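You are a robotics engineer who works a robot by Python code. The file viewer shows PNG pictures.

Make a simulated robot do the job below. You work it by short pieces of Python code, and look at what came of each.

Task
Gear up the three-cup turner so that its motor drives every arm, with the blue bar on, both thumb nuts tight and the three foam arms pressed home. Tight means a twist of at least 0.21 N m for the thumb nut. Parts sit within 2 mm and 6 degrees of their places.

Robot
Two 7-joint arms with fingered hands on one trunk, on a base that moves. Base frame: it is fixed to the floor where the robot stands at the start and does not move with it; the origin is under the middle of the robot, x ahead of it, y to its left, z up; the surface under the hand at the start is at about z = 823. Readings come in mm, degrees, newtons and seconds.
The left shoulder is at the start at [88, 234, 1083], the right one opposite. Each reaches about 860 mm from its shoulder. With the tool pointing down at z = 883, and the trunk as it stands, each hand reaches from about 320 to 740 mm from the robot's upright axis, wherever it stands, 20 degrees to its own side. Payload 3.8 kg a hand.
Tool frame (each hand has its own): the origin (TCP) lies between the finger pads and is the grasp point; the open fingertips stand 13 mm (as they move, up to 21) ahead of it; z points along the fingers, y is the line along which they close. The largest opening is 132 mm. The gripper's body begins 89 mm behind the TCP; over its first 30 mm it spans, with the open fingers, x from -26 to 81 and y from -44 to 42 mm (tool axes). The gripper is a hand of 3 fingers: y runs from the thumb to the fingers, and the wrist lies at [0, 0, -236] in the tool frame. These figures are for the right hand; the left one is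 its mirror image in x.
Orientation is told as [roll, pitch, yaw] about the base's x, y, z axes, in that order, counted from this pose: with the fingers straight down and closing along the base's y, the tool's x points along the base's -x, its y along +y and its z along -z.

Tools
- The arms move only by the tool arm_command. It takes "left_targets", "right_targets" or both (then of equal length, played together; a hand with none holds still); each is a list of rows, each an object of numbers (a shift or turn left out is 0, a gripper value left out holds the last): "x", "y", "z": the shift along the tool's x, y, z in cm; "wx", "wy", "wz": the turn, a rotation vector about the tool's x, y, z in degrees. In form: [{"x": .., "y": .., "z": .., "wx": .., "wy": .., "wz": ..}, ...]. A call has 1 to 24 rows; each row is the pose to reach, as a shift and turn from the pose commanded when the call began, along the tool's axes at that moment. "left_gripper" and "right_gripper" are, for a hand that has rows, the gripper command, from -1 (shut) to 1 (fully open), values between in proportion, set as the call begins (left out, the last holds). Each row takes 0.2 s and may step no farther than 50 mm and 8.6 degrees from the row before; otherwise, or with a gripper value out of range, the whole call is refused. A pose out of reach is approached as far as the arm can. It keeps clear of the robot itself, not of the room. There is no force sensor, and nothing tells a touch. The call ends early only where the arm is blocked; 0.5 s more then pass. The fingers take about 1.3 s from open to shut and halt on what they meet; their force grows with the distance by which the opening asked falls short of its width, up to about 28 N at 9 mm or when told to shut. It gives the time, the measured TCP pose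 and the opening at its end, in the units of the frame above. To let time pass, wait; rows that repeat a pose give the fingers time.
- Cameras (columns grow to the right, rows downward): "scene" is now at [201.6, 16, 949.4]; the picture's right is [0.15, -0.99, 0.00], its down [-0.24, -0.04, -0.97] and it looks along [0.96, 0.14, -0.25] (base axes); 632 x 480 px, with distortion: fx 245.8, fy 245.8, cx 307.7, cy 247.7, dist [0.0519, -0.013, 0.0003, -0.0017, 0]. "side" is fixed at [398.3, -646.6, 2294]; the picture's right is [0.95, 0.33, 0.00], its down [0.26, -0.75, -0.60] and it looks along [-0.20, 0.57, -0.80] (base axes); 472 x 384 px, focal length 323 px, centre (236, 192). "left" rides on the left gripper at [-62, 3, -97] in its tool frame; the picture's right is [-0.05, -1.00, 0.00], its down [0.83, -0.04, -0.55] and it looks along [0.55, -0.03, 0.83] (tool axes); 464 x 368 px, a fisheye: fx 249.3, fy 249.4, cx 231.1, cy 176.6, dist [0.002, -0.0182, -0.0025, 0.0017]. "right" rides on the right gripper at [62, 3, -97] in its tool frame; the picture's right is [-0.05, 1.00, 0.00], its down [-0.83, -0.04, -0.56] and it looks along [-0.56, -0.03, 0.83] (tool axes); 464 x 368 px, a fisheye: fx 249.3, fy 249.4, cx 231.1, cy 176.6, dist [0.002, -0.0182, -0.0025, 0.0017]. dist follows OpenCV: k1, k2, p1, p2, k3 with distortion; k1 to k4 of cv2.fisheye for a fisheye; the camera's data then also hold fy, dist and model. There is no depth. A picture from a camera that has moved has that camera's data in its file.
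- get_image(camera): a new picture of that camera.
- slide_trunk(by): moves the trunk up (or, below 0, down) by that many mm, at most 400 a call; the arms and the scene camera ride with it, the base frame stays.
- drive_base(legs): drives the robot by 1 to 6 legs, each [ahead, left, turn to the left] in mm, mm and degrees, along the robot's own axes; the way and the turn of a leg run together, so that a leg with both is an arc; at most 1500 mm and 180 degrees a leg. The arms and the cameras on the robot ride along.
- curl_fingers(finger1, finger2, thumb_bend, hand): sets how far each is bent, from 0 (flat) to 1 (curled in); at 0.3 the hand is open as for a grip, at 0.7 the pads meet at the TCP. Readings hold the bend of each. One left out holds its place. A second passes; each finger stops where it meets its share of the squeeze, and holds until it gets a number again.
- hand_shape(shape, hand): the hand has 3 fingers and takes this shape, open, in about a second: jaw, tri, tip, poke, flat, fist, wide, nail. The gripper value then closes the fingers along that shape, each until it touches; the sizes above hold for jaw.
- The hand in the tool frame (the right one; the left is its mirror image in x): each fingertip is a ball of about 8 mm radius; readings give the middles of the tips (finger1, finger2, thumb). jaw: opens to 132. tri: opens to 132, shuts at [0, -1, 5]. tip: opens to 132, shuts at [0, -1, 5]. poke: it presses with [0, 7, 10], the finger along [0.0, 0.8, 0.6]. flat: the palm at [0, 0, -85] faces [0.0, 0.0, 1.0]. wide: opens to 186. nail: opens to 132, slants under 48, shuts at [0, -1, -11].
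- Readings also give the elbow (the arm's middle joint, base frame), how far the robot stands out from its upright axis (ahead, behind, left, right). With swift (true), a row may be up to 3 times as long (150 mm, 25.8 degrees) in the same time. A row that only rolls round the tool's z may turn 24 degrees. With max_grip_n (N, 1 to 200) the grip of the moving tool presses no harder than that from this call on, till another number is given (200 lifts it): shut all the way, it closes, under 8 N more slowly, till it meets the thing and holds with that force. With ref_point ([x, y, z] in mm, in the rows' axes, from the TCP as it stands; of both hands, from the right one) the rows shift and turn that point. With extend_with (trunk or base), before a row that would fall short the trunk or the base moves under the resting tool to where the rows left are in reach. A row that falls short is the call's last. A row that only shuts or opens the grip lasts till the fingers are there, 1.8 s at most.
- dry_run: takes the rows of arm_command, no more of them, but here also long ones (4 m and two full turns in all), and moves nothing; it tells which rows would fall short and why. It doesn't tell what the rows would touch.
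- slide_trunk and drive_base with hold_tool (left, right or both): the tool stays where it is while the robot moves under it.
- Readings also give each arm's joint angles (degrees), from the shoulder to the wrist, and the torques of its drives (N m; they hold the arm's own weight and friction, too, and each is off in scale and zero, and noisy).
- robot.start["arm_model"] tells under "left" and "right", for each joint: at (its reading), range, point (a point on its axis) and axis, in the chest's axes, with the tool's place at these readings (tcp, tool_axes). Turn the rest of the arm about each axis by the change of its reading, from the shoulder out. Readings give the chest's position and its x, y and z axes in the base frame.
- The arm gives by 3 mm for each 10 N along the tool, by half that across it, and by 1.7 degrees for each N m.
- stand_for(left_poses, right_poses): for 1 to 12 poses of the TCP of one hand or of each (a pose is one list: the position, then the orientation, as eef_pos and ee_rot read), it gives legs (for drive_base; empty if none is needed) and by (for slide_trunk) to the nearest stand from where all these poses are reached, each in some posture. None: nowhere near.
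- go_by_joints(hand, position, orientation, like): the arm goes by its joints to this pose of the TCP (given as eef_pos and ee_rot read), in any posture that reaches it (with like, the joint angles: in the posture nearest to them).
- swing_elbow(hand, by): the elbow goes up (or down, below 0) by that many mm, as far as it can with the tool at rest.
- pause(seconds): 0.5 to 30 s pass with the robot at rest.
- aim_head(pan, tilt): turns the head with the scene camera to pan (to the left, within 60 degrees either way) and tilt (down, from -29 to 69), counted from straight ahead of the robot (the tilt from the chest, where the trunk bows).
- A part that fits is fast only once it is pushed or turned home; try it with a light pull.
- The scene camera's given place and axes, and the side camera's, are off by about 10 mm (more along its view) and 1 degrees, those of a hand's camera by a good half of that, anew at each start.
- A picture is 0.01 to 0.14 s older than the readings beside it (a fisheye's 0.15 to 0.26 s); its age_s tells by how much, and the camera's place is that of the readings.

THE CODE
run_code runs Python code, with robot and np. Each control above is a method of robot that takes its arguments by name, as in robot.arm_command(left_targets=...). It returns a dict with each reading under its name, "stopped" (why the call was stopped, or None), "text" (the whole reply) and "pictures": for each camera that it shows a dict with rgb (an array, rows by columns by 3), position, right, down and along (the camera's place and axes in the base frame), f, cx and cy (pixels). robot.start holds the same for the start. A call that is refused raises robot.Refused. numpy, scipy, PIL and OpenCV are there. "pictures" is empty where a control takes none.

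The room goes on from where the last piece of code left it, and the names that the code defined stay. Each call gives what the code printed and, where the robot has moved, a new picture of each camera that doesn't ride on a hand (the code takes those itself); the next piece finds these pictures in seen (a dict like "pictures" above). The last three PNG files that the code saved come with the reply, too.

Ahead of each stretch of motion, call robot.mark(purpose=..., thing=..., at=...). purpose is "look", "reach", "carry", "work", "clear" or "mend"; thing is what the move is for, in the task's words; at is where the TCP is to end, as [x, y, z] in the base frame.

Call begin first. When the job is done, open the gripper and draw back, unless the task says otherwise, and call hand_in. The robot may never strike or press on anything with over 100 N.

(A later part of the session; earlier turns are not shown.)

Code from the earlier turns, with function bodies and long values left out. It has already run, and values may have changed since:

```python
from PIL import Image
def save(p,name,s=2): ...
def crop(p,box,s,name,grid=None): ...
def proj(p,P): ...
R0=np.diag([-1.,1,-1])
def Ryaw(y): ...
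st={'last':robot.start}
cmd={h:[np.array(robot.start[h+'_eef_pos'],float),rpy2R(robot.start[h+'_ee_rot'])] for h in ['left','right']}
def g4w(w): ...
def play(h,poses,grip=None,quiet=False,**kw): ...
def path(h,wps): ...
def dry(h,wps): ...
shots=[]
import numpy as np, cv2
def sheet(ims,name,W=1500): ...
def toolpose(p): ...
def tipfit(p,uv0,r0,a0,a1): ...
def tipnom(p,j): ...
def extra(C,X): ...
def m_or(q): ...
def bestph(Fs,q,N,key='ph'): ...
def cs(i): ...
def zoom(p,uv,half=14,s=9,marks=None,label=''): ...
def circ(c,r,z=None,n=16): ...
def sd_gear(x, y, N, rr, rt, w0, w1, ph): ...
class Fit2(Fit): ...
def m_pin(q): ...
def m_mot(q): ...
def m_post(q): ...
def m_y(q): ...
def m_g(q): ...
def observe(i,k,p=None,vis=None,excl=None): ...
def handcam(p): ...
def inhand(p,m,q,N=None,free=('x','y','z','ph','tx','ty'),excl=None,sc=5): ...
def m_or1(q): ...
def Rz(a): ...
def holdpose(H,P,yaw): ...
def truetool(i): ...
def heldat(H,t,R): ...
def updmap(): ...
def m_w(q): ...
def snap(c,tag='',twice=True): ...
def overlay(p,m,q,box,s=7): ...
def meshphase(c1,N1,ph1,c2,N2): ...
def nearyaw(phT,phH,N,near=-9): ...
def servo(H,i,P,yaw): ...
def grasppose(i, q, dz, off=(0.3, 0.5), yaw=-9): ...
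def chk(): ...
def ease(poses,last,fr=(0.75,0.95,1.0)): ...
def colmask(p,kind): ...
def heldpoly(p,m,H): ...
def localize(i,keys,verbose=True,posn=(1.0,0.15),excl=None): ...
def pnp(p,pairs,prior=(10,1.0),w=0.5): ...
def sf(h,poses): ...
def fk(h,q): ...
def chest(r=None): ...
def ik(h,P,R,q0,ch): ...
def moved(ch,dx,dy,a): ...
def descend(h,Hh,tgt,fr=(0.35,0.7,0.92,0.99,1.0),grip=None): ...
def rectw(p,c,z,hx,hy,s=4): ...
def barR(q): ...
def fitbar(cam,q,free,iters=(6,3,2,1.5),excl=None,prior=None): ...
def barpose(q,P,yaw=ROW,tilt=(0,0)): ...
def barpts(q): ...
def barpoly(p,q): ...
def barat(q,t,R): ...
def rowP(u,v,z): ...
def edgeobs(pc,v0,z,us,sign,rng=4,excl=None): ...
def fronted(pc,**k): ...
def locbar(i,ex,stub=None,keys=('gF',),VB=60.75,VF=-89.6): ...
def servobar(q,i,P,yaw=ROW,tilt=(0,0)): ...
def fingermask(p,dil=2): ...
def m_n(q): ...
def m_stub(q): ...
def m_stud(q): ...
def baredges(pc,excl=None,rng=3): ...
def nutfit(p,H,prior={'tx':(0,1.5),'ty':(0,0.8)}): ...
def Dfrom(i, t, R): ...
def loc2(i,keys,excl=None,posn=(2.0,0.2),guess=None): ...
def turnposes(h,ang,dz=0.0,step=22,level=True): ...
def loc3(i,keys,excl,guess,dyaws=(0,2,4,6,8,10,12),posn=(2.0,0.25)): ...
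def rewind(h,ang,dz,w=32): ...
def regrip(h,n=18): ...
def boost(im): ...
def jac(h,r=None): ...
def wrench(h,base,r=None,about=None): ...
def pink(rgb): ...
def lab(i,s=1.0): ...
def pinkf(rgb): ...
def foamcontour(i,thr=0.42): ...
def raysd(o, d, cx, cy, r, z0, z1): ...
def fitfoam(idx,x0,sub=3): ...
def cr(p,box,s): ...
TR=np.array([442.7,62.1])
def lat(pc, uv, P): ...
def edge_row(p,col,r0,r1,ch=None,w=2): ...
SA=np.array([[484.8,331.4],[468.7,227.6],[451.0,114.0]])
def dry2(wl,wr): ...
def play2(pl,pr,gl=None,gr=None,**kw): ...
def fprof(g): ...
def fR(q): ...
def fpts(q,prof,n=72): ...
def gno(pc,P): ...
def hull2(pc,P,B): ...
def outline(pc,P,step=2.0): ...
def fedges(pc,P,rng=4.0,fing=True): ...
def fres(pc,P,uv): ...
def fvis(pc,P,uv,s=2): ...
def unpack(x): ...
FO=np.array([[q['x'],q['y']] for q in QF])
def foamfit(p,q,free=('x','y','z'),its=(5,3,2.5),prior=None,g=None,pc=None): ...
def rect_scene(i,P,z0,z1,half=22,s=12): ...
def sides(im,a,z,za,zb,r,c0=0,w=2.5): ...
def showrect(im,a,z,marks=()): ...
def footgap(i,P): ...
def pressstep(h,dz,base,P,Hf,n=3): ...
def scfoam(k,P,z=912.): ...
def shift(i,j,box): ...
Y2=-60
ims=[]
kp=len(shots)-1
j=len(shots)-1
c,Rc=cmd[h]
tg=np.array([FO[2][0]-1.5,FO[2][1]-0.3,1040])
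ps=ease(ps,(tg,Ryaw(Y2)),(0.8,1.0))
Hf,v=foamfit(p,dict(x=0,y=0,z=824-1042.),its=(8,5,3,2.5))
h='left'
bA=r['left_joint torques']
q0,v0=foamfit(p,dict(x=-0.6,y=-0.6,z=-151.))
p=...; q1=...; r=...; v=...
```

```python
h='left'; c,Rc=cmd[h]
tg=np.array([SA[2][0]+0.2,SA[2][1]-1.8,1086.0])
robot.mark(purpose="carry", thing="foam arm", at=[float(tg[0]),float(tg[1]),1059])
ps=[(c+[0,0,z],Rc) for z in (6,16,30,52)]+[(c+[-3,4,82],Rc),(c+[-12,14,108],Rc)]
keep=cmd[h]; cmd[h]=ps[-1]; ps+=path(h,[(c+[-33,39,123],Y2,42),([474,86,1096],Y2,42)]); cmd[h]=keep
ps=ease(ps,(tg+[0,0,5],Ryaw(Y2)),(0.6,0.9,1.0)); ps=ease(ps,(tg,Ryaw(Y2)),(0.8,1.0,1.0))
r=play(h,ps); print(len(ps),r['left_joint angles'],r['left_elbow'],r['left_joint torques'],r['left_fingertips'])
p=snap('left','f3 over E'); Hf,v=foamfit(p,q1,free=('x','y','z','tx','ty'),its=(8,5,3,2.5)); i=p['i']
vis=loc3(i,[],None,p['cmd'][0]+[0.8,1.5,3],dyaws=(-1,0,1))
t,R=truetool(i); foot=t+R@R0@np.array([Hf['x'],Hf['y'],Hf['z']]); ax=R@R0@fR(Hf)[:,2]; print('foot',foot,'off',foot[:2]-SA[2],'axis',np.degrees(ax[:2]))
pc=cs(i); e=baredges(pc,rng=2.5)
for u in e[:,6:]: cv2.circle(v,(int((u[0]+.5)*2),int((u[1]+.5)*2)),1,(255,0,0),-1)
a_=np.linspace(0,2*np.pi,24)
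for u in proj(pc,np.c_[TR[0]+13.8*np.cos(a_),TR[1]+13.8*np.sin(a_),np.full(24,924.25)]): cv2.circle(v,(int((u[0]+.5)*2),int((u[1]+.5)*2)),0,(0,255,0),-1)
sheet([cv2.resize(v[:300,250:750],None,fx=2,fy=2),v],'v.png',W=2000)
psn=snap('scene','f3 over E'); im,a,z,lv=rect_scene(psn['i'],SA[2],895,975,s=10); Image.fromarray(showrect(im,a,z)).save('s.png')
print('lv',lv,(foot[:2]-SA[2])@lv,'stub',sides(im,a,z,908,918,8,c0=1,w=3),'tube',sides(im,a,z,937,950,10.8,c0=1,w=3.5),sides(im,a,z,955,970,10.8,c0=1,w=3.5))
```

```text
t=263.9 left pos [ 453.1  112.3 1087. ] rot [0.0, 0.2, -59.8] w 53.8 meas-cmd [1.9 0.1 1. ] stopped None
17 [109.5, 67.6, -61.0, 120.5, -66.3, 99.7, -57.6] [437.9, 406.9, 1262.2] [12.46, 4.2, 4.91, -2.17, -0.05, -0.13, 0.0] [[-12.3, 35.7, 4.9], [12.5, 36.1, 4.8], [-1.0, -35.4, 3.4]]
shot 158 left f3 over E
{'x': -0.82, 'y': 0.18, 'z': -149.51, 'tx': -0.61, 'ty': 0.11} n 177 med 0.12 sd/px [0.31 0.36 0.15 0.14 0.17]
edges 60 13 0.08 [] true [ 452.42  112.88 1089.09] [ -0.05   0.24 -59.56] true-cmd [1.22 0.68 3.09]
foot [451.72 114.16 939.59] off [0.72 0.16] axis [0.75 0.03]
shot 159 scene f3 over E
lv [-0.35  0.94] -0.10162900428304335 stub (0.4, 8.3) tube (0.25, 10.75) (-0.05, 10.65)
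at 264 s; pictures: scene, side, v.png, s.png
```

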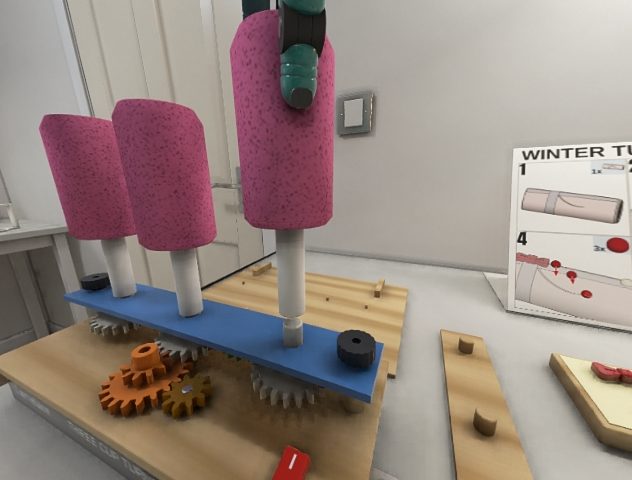

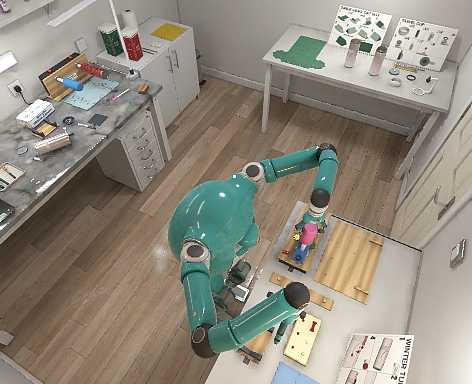

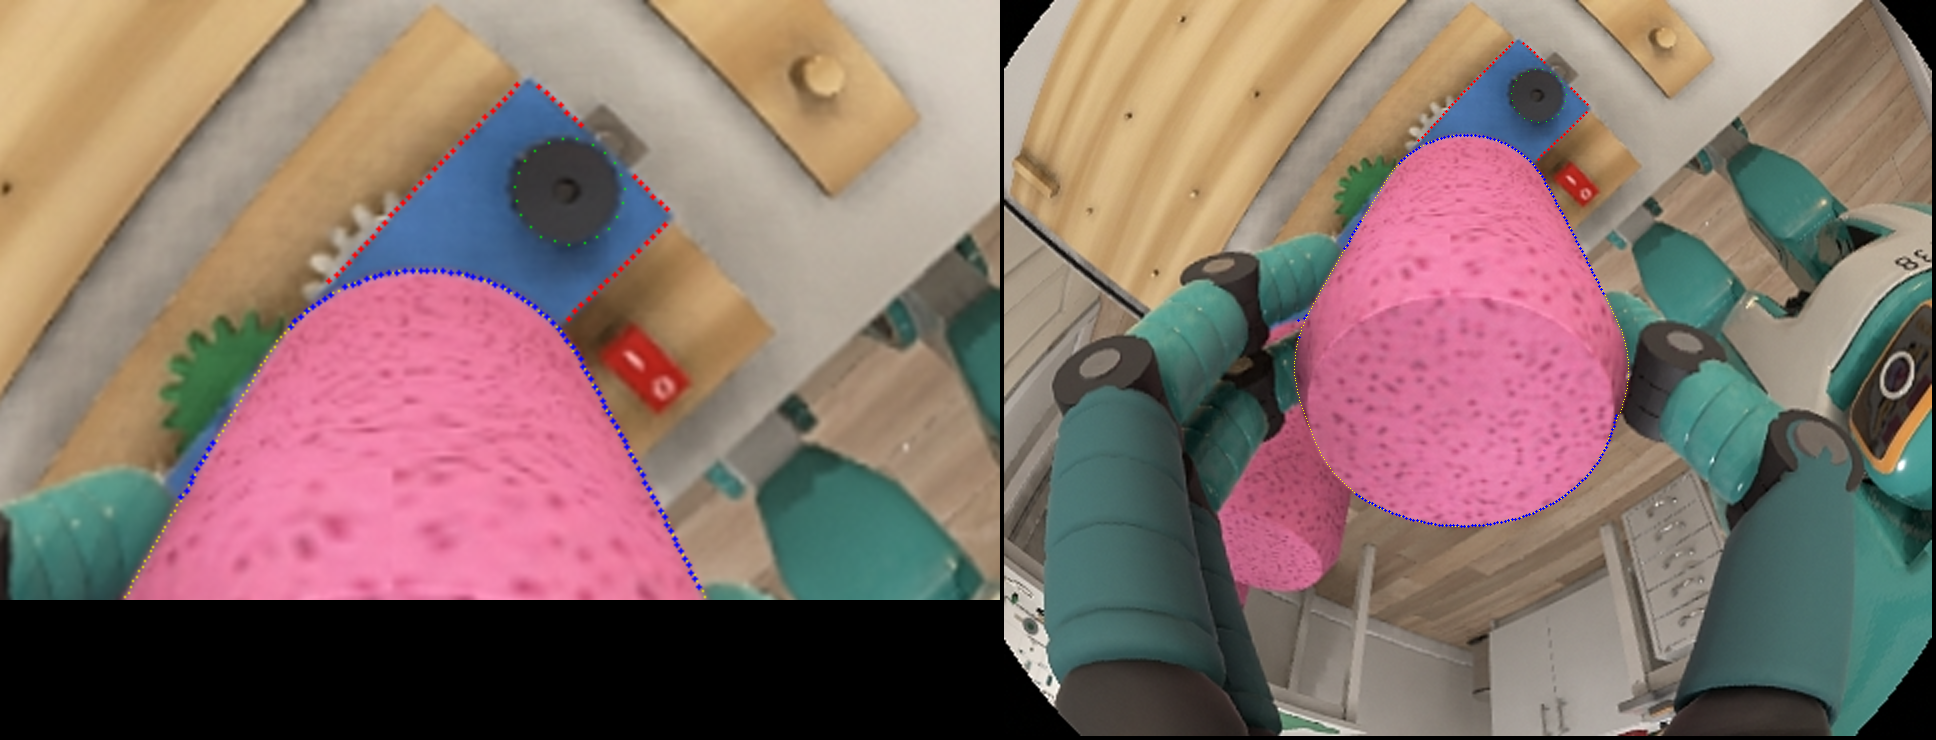

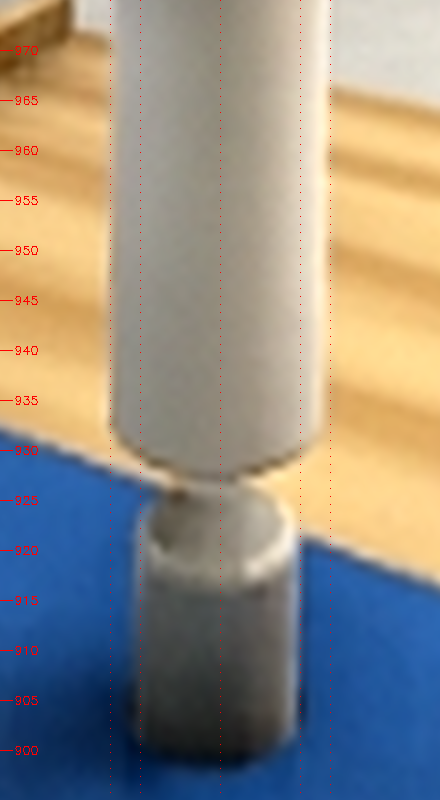

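```python
h='left'; c,Rc=cmd[h]; bA=st['last']['left_joint torques']; ims=[]
ps=[(c+[-0.4*f,-0.1*f,-z],Rc) for f,z in ((0.7,3),(1,6),(1,10),(1,14),(1,18),(1,19))]
r=play(h,ps); print(r['left_joint torques']); w=wrench(h,bA); bA=r['left_joint torques']
p=snap('left','f3 on E'); q,v=foamfit(p,Hf,free=('x','y','z','tx','ty'))
k0=snap('scene','f3 on E')['i']; ims.append(showrect(*footgap(k0,SA[2])))
if abs(w[2])<5 and abs(q['z']-Hf['z'])<0.8:
    robot.mark(purpose="work", thing="foam arm", at=[float(c[0]),float(c[1]),1059])
    w,q=pressstep(h,20,bA,SA[2],Hf,n=6)
sheet(ims,'s.png')
```

```text
t=265.5 left pos [ 452.5  112.8 1068. ] rot [0.0, 0.2, -59.8] w 53.8 meas-cmd [1.7 0.7 1. ] stopped None
[12.36, 3.8, 5.03, -2.22, -0.03, -0.09, 0.07]
F [-0.3 -0.3  0.1] M [ 0.06 -0.01  0.07]
shot 160 left f3 on E
{'x': -1.02, 'y': 0.08, 'z': -149.52, 'tx': -0.64, 'ty': 0.18} n 177 med 0.12 sd/px [0.29 0.34 0.13 0.13 0.15]
shot 161 scene f3 on E
t=267.0 left pos [ 452.8  110.3 1059.1] rot [0.4, -0.3, -59.7] w 54.0 meas-cmd [ 2.  -1.8 12.1] stopped None
   [4.16, 1.64, -2.29, 0.07, -0.02, -0.1, -0.02] [[-12.3, 35.7, 4.9], [12.5, 36.1, 4.8], [-1.0, -35.4, 3.4]]
F [  0.9   0.1 -25.8] M [-0.01  0.09 -0.09]
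shot 162 left press
{'x': -2.56, 'y': 0.35, 'z': -148.02, 'tx': -0.61, 'ty': 0.77} n 177 med 0.12 sd/px [0.28 0.33 0.14 0.13 0.15]
shot 163 scene press
   foot z by reading 911.1 cmd z 1047.0
at 267 s; pictures: scene, side, s.png
```

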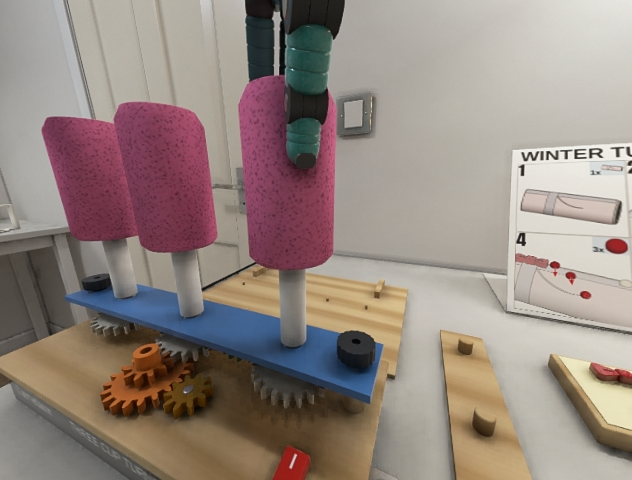

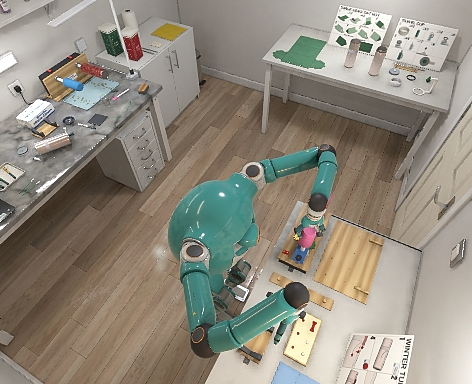

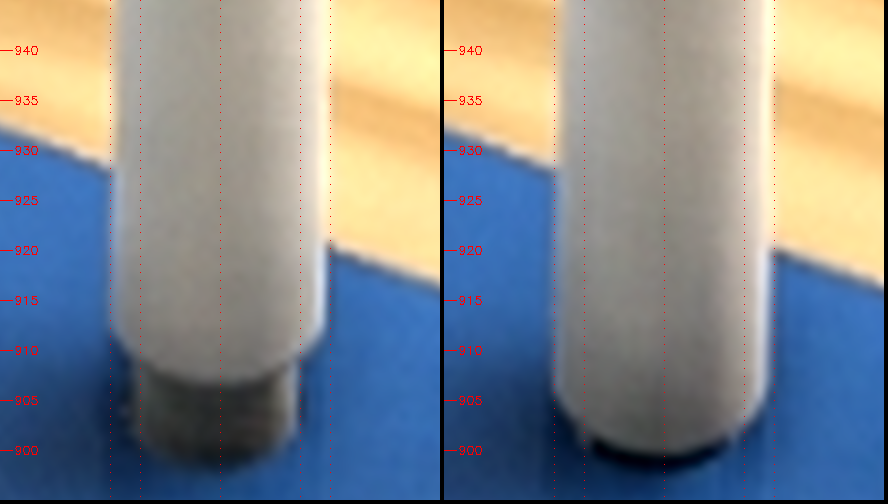

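```python
kp=len(shots)-1
w,q=pressstep(h,-16.5,bA,SA[2],Hf,n=5); j=len(shots)-1
print('gear E teeth',shift(k0,j,(252,385,312,408)),'nut',shift(k0,j,(334,328,380,368)),'foam vs pressed',shift(kp,j,(250,250,335,275)),'nut vs pressed',shift(kp,j,(334,328,380,368)))
sheet(ims,'s.png')
```

```text
t=268.3 left pos [ 452.2  112.5 1061.6] rot [0.1, 0.3, -59.8] w 54.0 meas-cmd [ 1.4  0.4 -1.9] stopped None
   [15.01, 5.38, 7.34, -2.92, 0.17, -0.02, -0.02] [[-12.3, 35.7, 4.9], [12.5, 36.1, 4.8], [-1.0, -35.4, 3.4]]
F [-0.4  1.2  8.9] M [-0.13  0.06 -0.09]
shot 164 left press
{'x': -0.47, 'y': 0.32, 'z': -149.54, 'tx': -0.58, 'ty': -0.04} n 179 med 0.1 sd/px [0.29 0.33 0.13 0.13 0.16]
shot 165 scene press
   foot z by reading 912.1 cmd z 1063.5
gear E teeth [ 0.14 -1.01] nut [ 0.09 -0.39] foam vs pressed [-1.51 -2.23] nut vs pressed [ 0.28 -0.56]
at 268 s; pictures: scene, side, s.png
```

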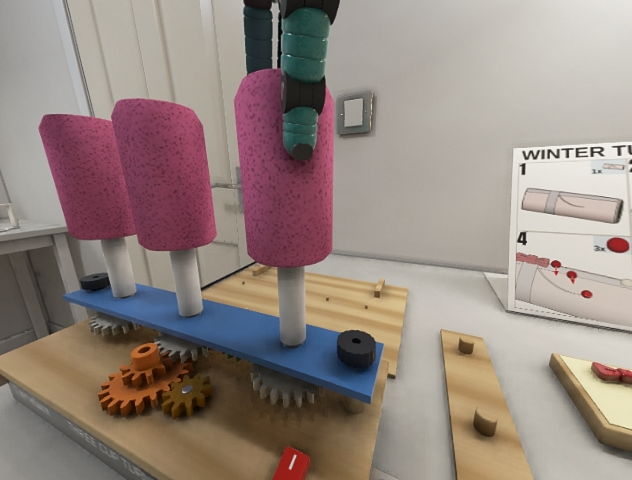

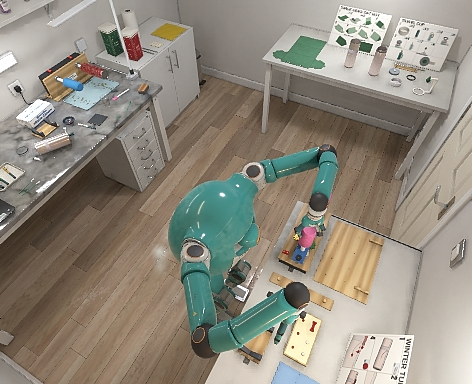

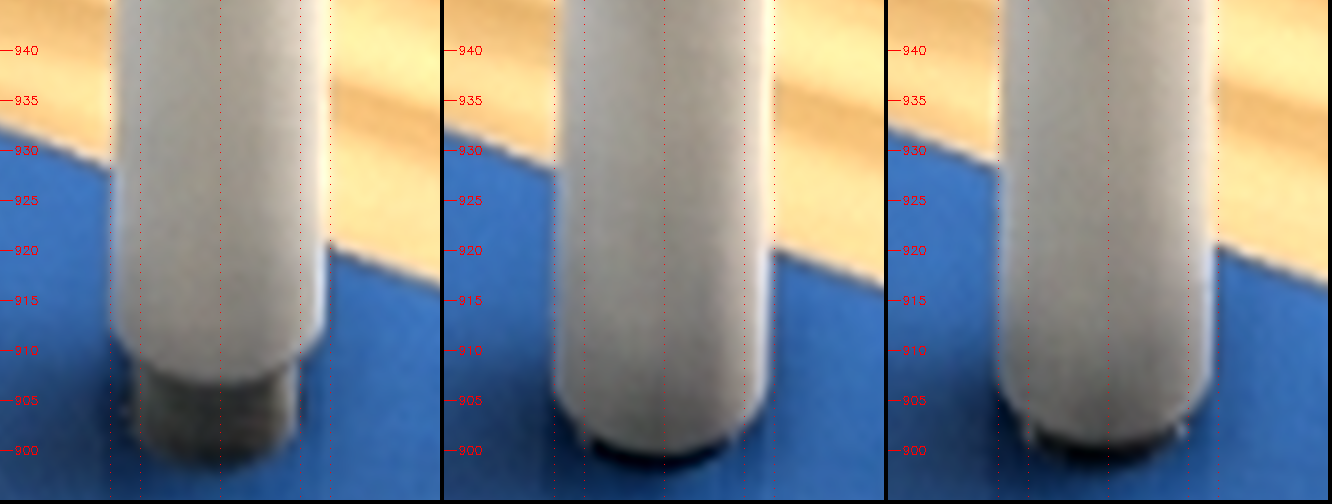

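```python
h='left'; c,Rc=cmd[h]
d=dry(h,[(c+[0,0,60],Y2),([452,85,1155],Y2),([455,0,1175],-70)])
r=play(h,[(c+[0,0,-z],Rc) for z in (5,10,12)]); wrench(h,bA)
c,Rc=cmd[h]
robot.mark(purpose="clear", thing="foam arm", at=[455,0,1175])
r=play(h,[(c+[0,0,z],Rc) for z in (5,8,22,48,74)],grip=g4w(78),quiet=True)
if 'fall short' not in d['text']:
    ps=path(h,[([451,104,1146],Y2,45),([452,72,1164],-62,45),([454,32,1173],-67,45)]); ps=ease(ps,(np.array([455,0,1175.]),Ryaw(-70)),(0.65,0.92,1.0))
    r=play(h,ps,grip=1.0); print(r['left_elbow'])
p=snap('left','final'); save(p,'st.png',2); psn=snap('scene','final'); crop(psn,(20,80,420,480),3,'s.png'); pd_=snap('side','final'); crop(pd_,(230,170,420,380),5,'d.png')
```

```text
every row is in reach
left fingertips at the last pose, as now bent (base frame): [[493.0, 1.0, 1171.0], [486.0, 23.0, 1171.0], [423.0, -12.0, 1173.0]]
t=269.3 left pos [ 452.6  110.9 1059.7] rot [0.4, -0.3, -59.6] w 54.0 meas-cmd [ 1.8 -1.2  8.2] stopped None
F [ -0.5   0.8 -15.5] M [-0.13 -0.08 -0.03]
t=272.5 left pos [ 456.8   -0.6 1174.3] rot [0.1, 0.3, -69.9] w 131.4 meas-cmd [ 1.8 -0.6 -0.7] stopped None
[443.3, 284.4, 1325.9]
shot 166 left final
shot 167 scene final
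shot 168 side final
at 273 s; pictures: scene, side, st.png, s.png, d.png
```

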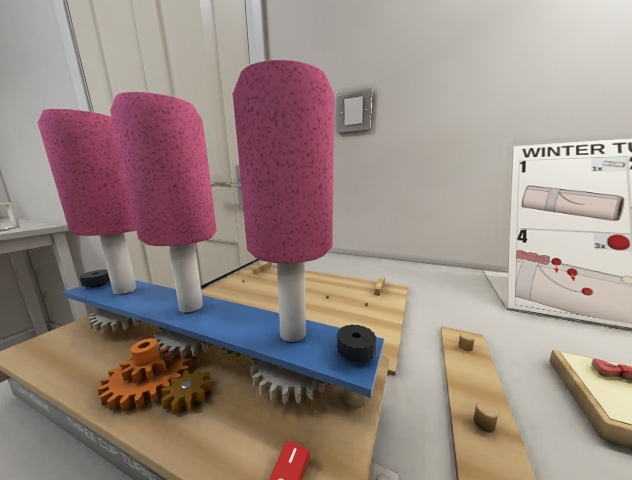

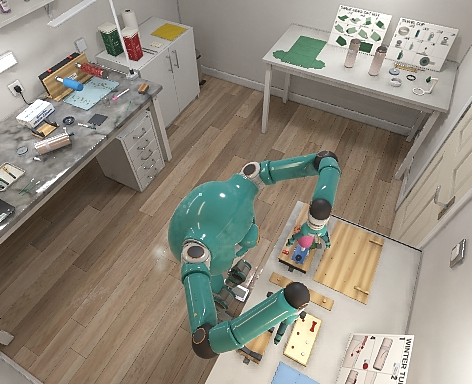

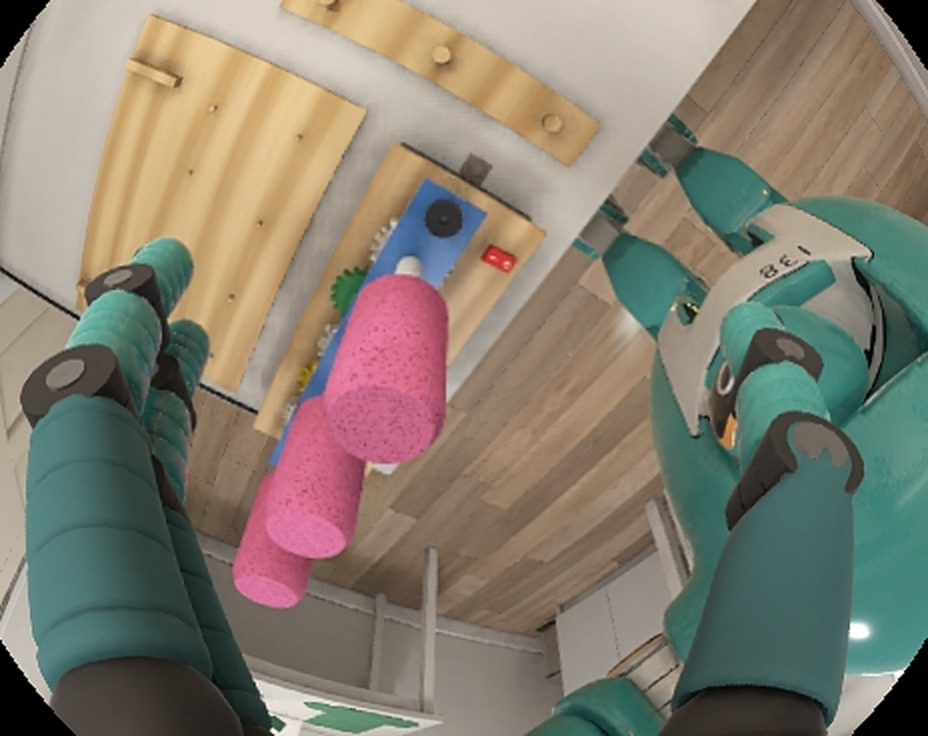

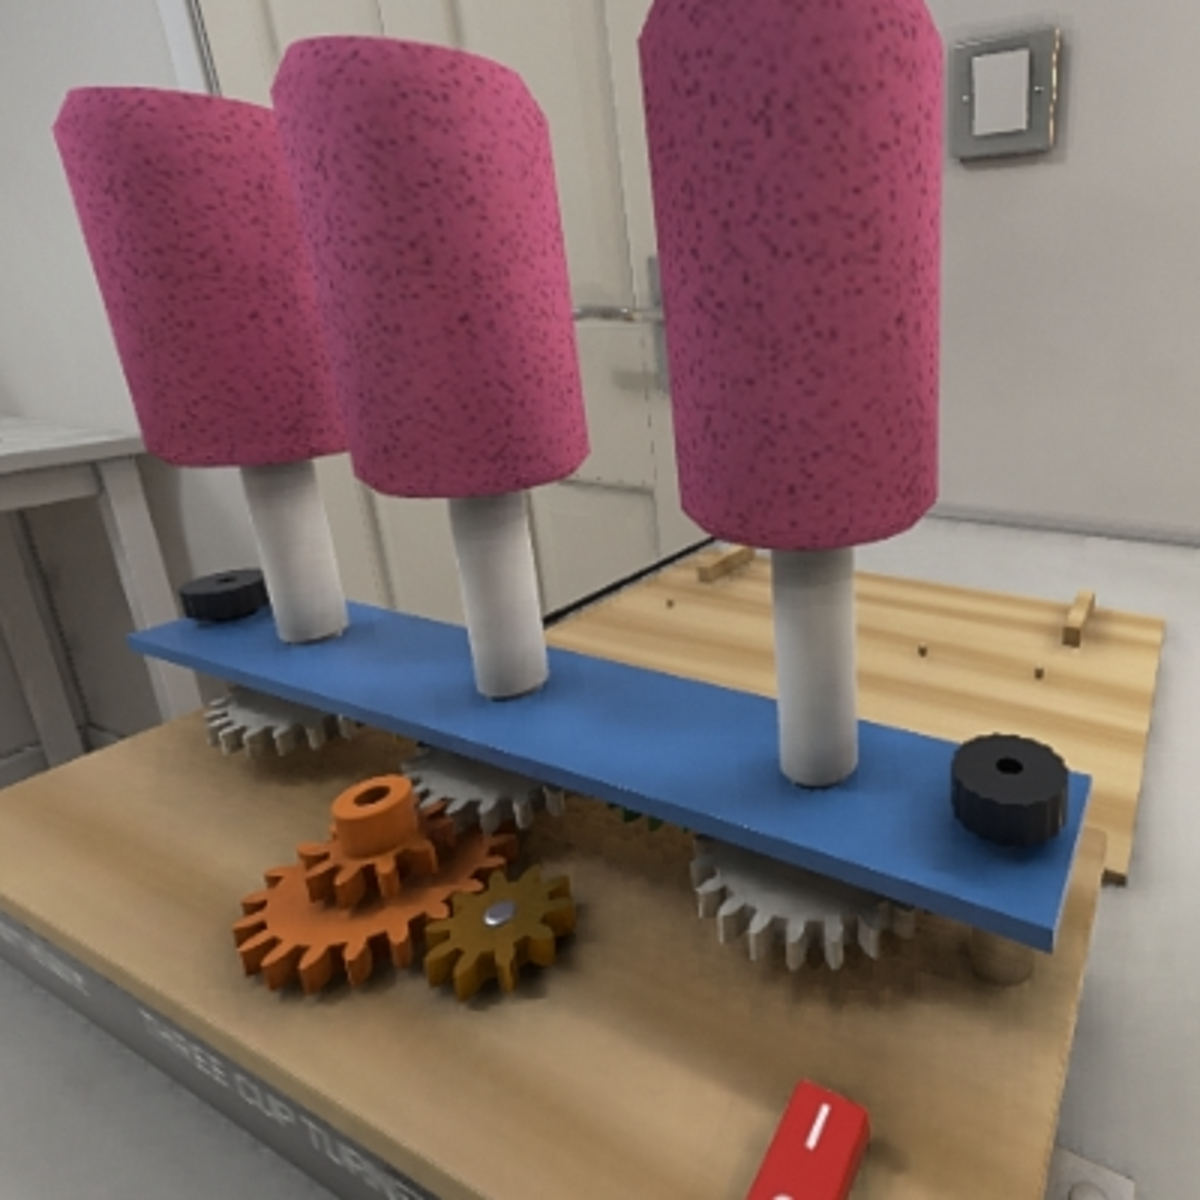

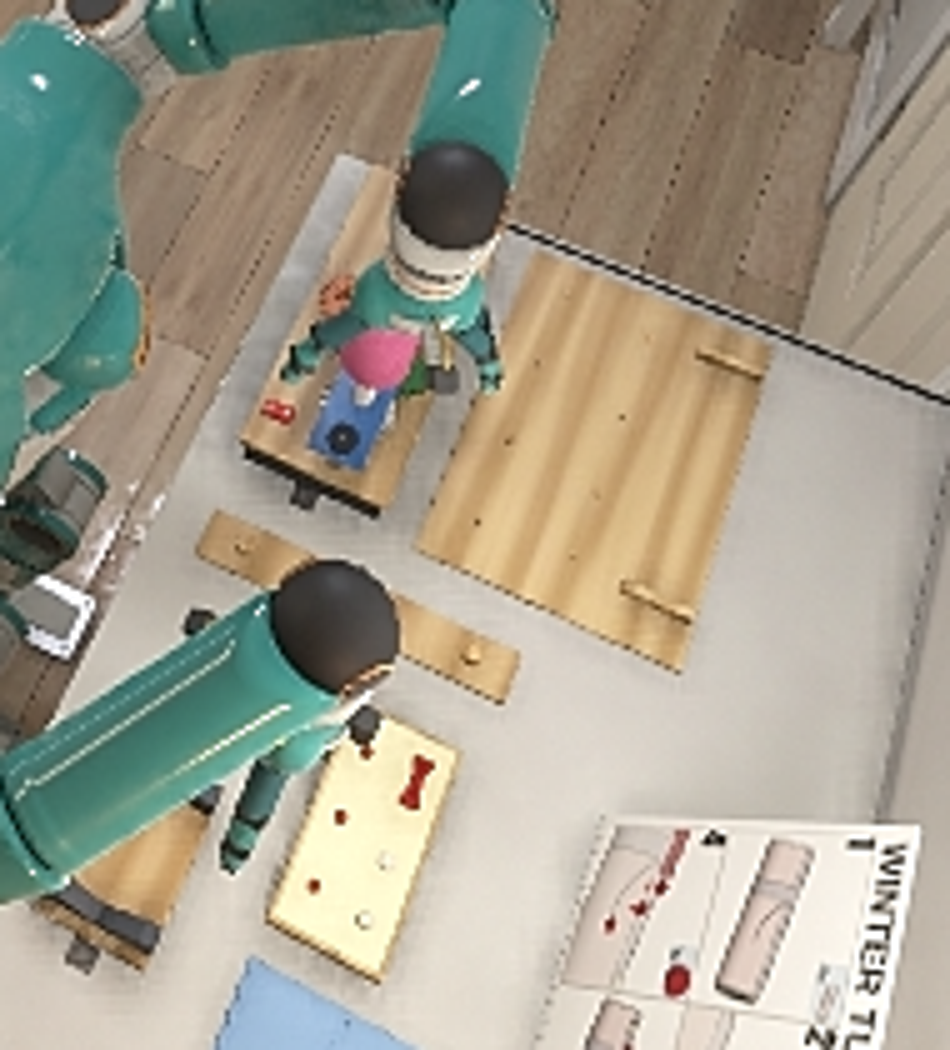

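```python
i=166; p=shots[i]
vis=loc3(i,[],None,p['cmd'][0]+[1.2,0.7,2],dyaws=(-1,0,1))
for k in range(3):
    q,v=foamfit(p,dict(x=SA[k][0],y=SA[k][1],z=912.4),free=('z','tx','ty'),pc=cs(i),its=(4,3,2.5))
ims=[showrect(*footgap(167,SA[k])) for k in range(3)]
for k in range(3):
    pc=cs(167); o=pc['position']; dv=SA[k]-o[:2]; dv/=np.linalg.norm(dv); off=(2.4,1.5,0.4)[k]
    q,v=foamfit(shots[167],dict(x=SA[k][0]-off*dv[1],y=SA[k][1]+off*dv[0],z=908.),free=('z','tx','ty'),pc=pc,its=(5,3,2.5))
sheet(ims,'s.png')
```

```text
edges 125 14 0.08 [] true [ 455.51   -0.52 1177.3 ] [  0.09   0.24 -69.75] true-cmd [ 0.51 -0.52  2.3 ]
{'z': 912.46, 'tx': 0.17, 'ty': -0.15} n 61 med 0.06 sd/px [1.62 1.55 0.12]
{'z': 917.75, 'tx': 2.78, 'ty': 0.29} n 68 med 0.29 sd/px [2.56 1.35 0.19]
{'z': 912.47, 'tx': 0.16, 'ty': 0.05} n 97 med 0.14 sd/px [1.   0.35 0.1 ]
{'z': 909.29, 'tx': 3.01, 'ty': -1.02} n 78 med 0.08 sd/px [0.32 0.53 0.3 ]
{'z': 908.88, 'tx': 1.54, 'ty': -1.22} n 127 med 0.15 sd/px [0.16 0.16 0.2 ]
{'z': 908.7, 'tx': 0.85, 'ty': -1.13} n 248 med 0.25 sd/px [0.1  0.04 0.09]
at 273 s; pictures: s.png
```

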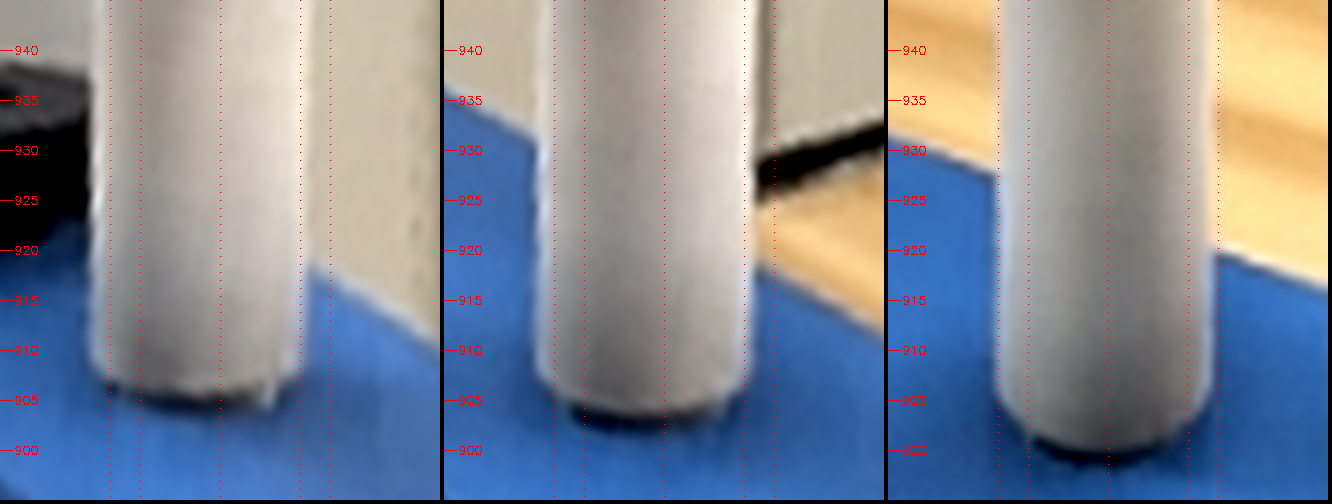

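Request:
hand_in()

```text
Handed in.
```

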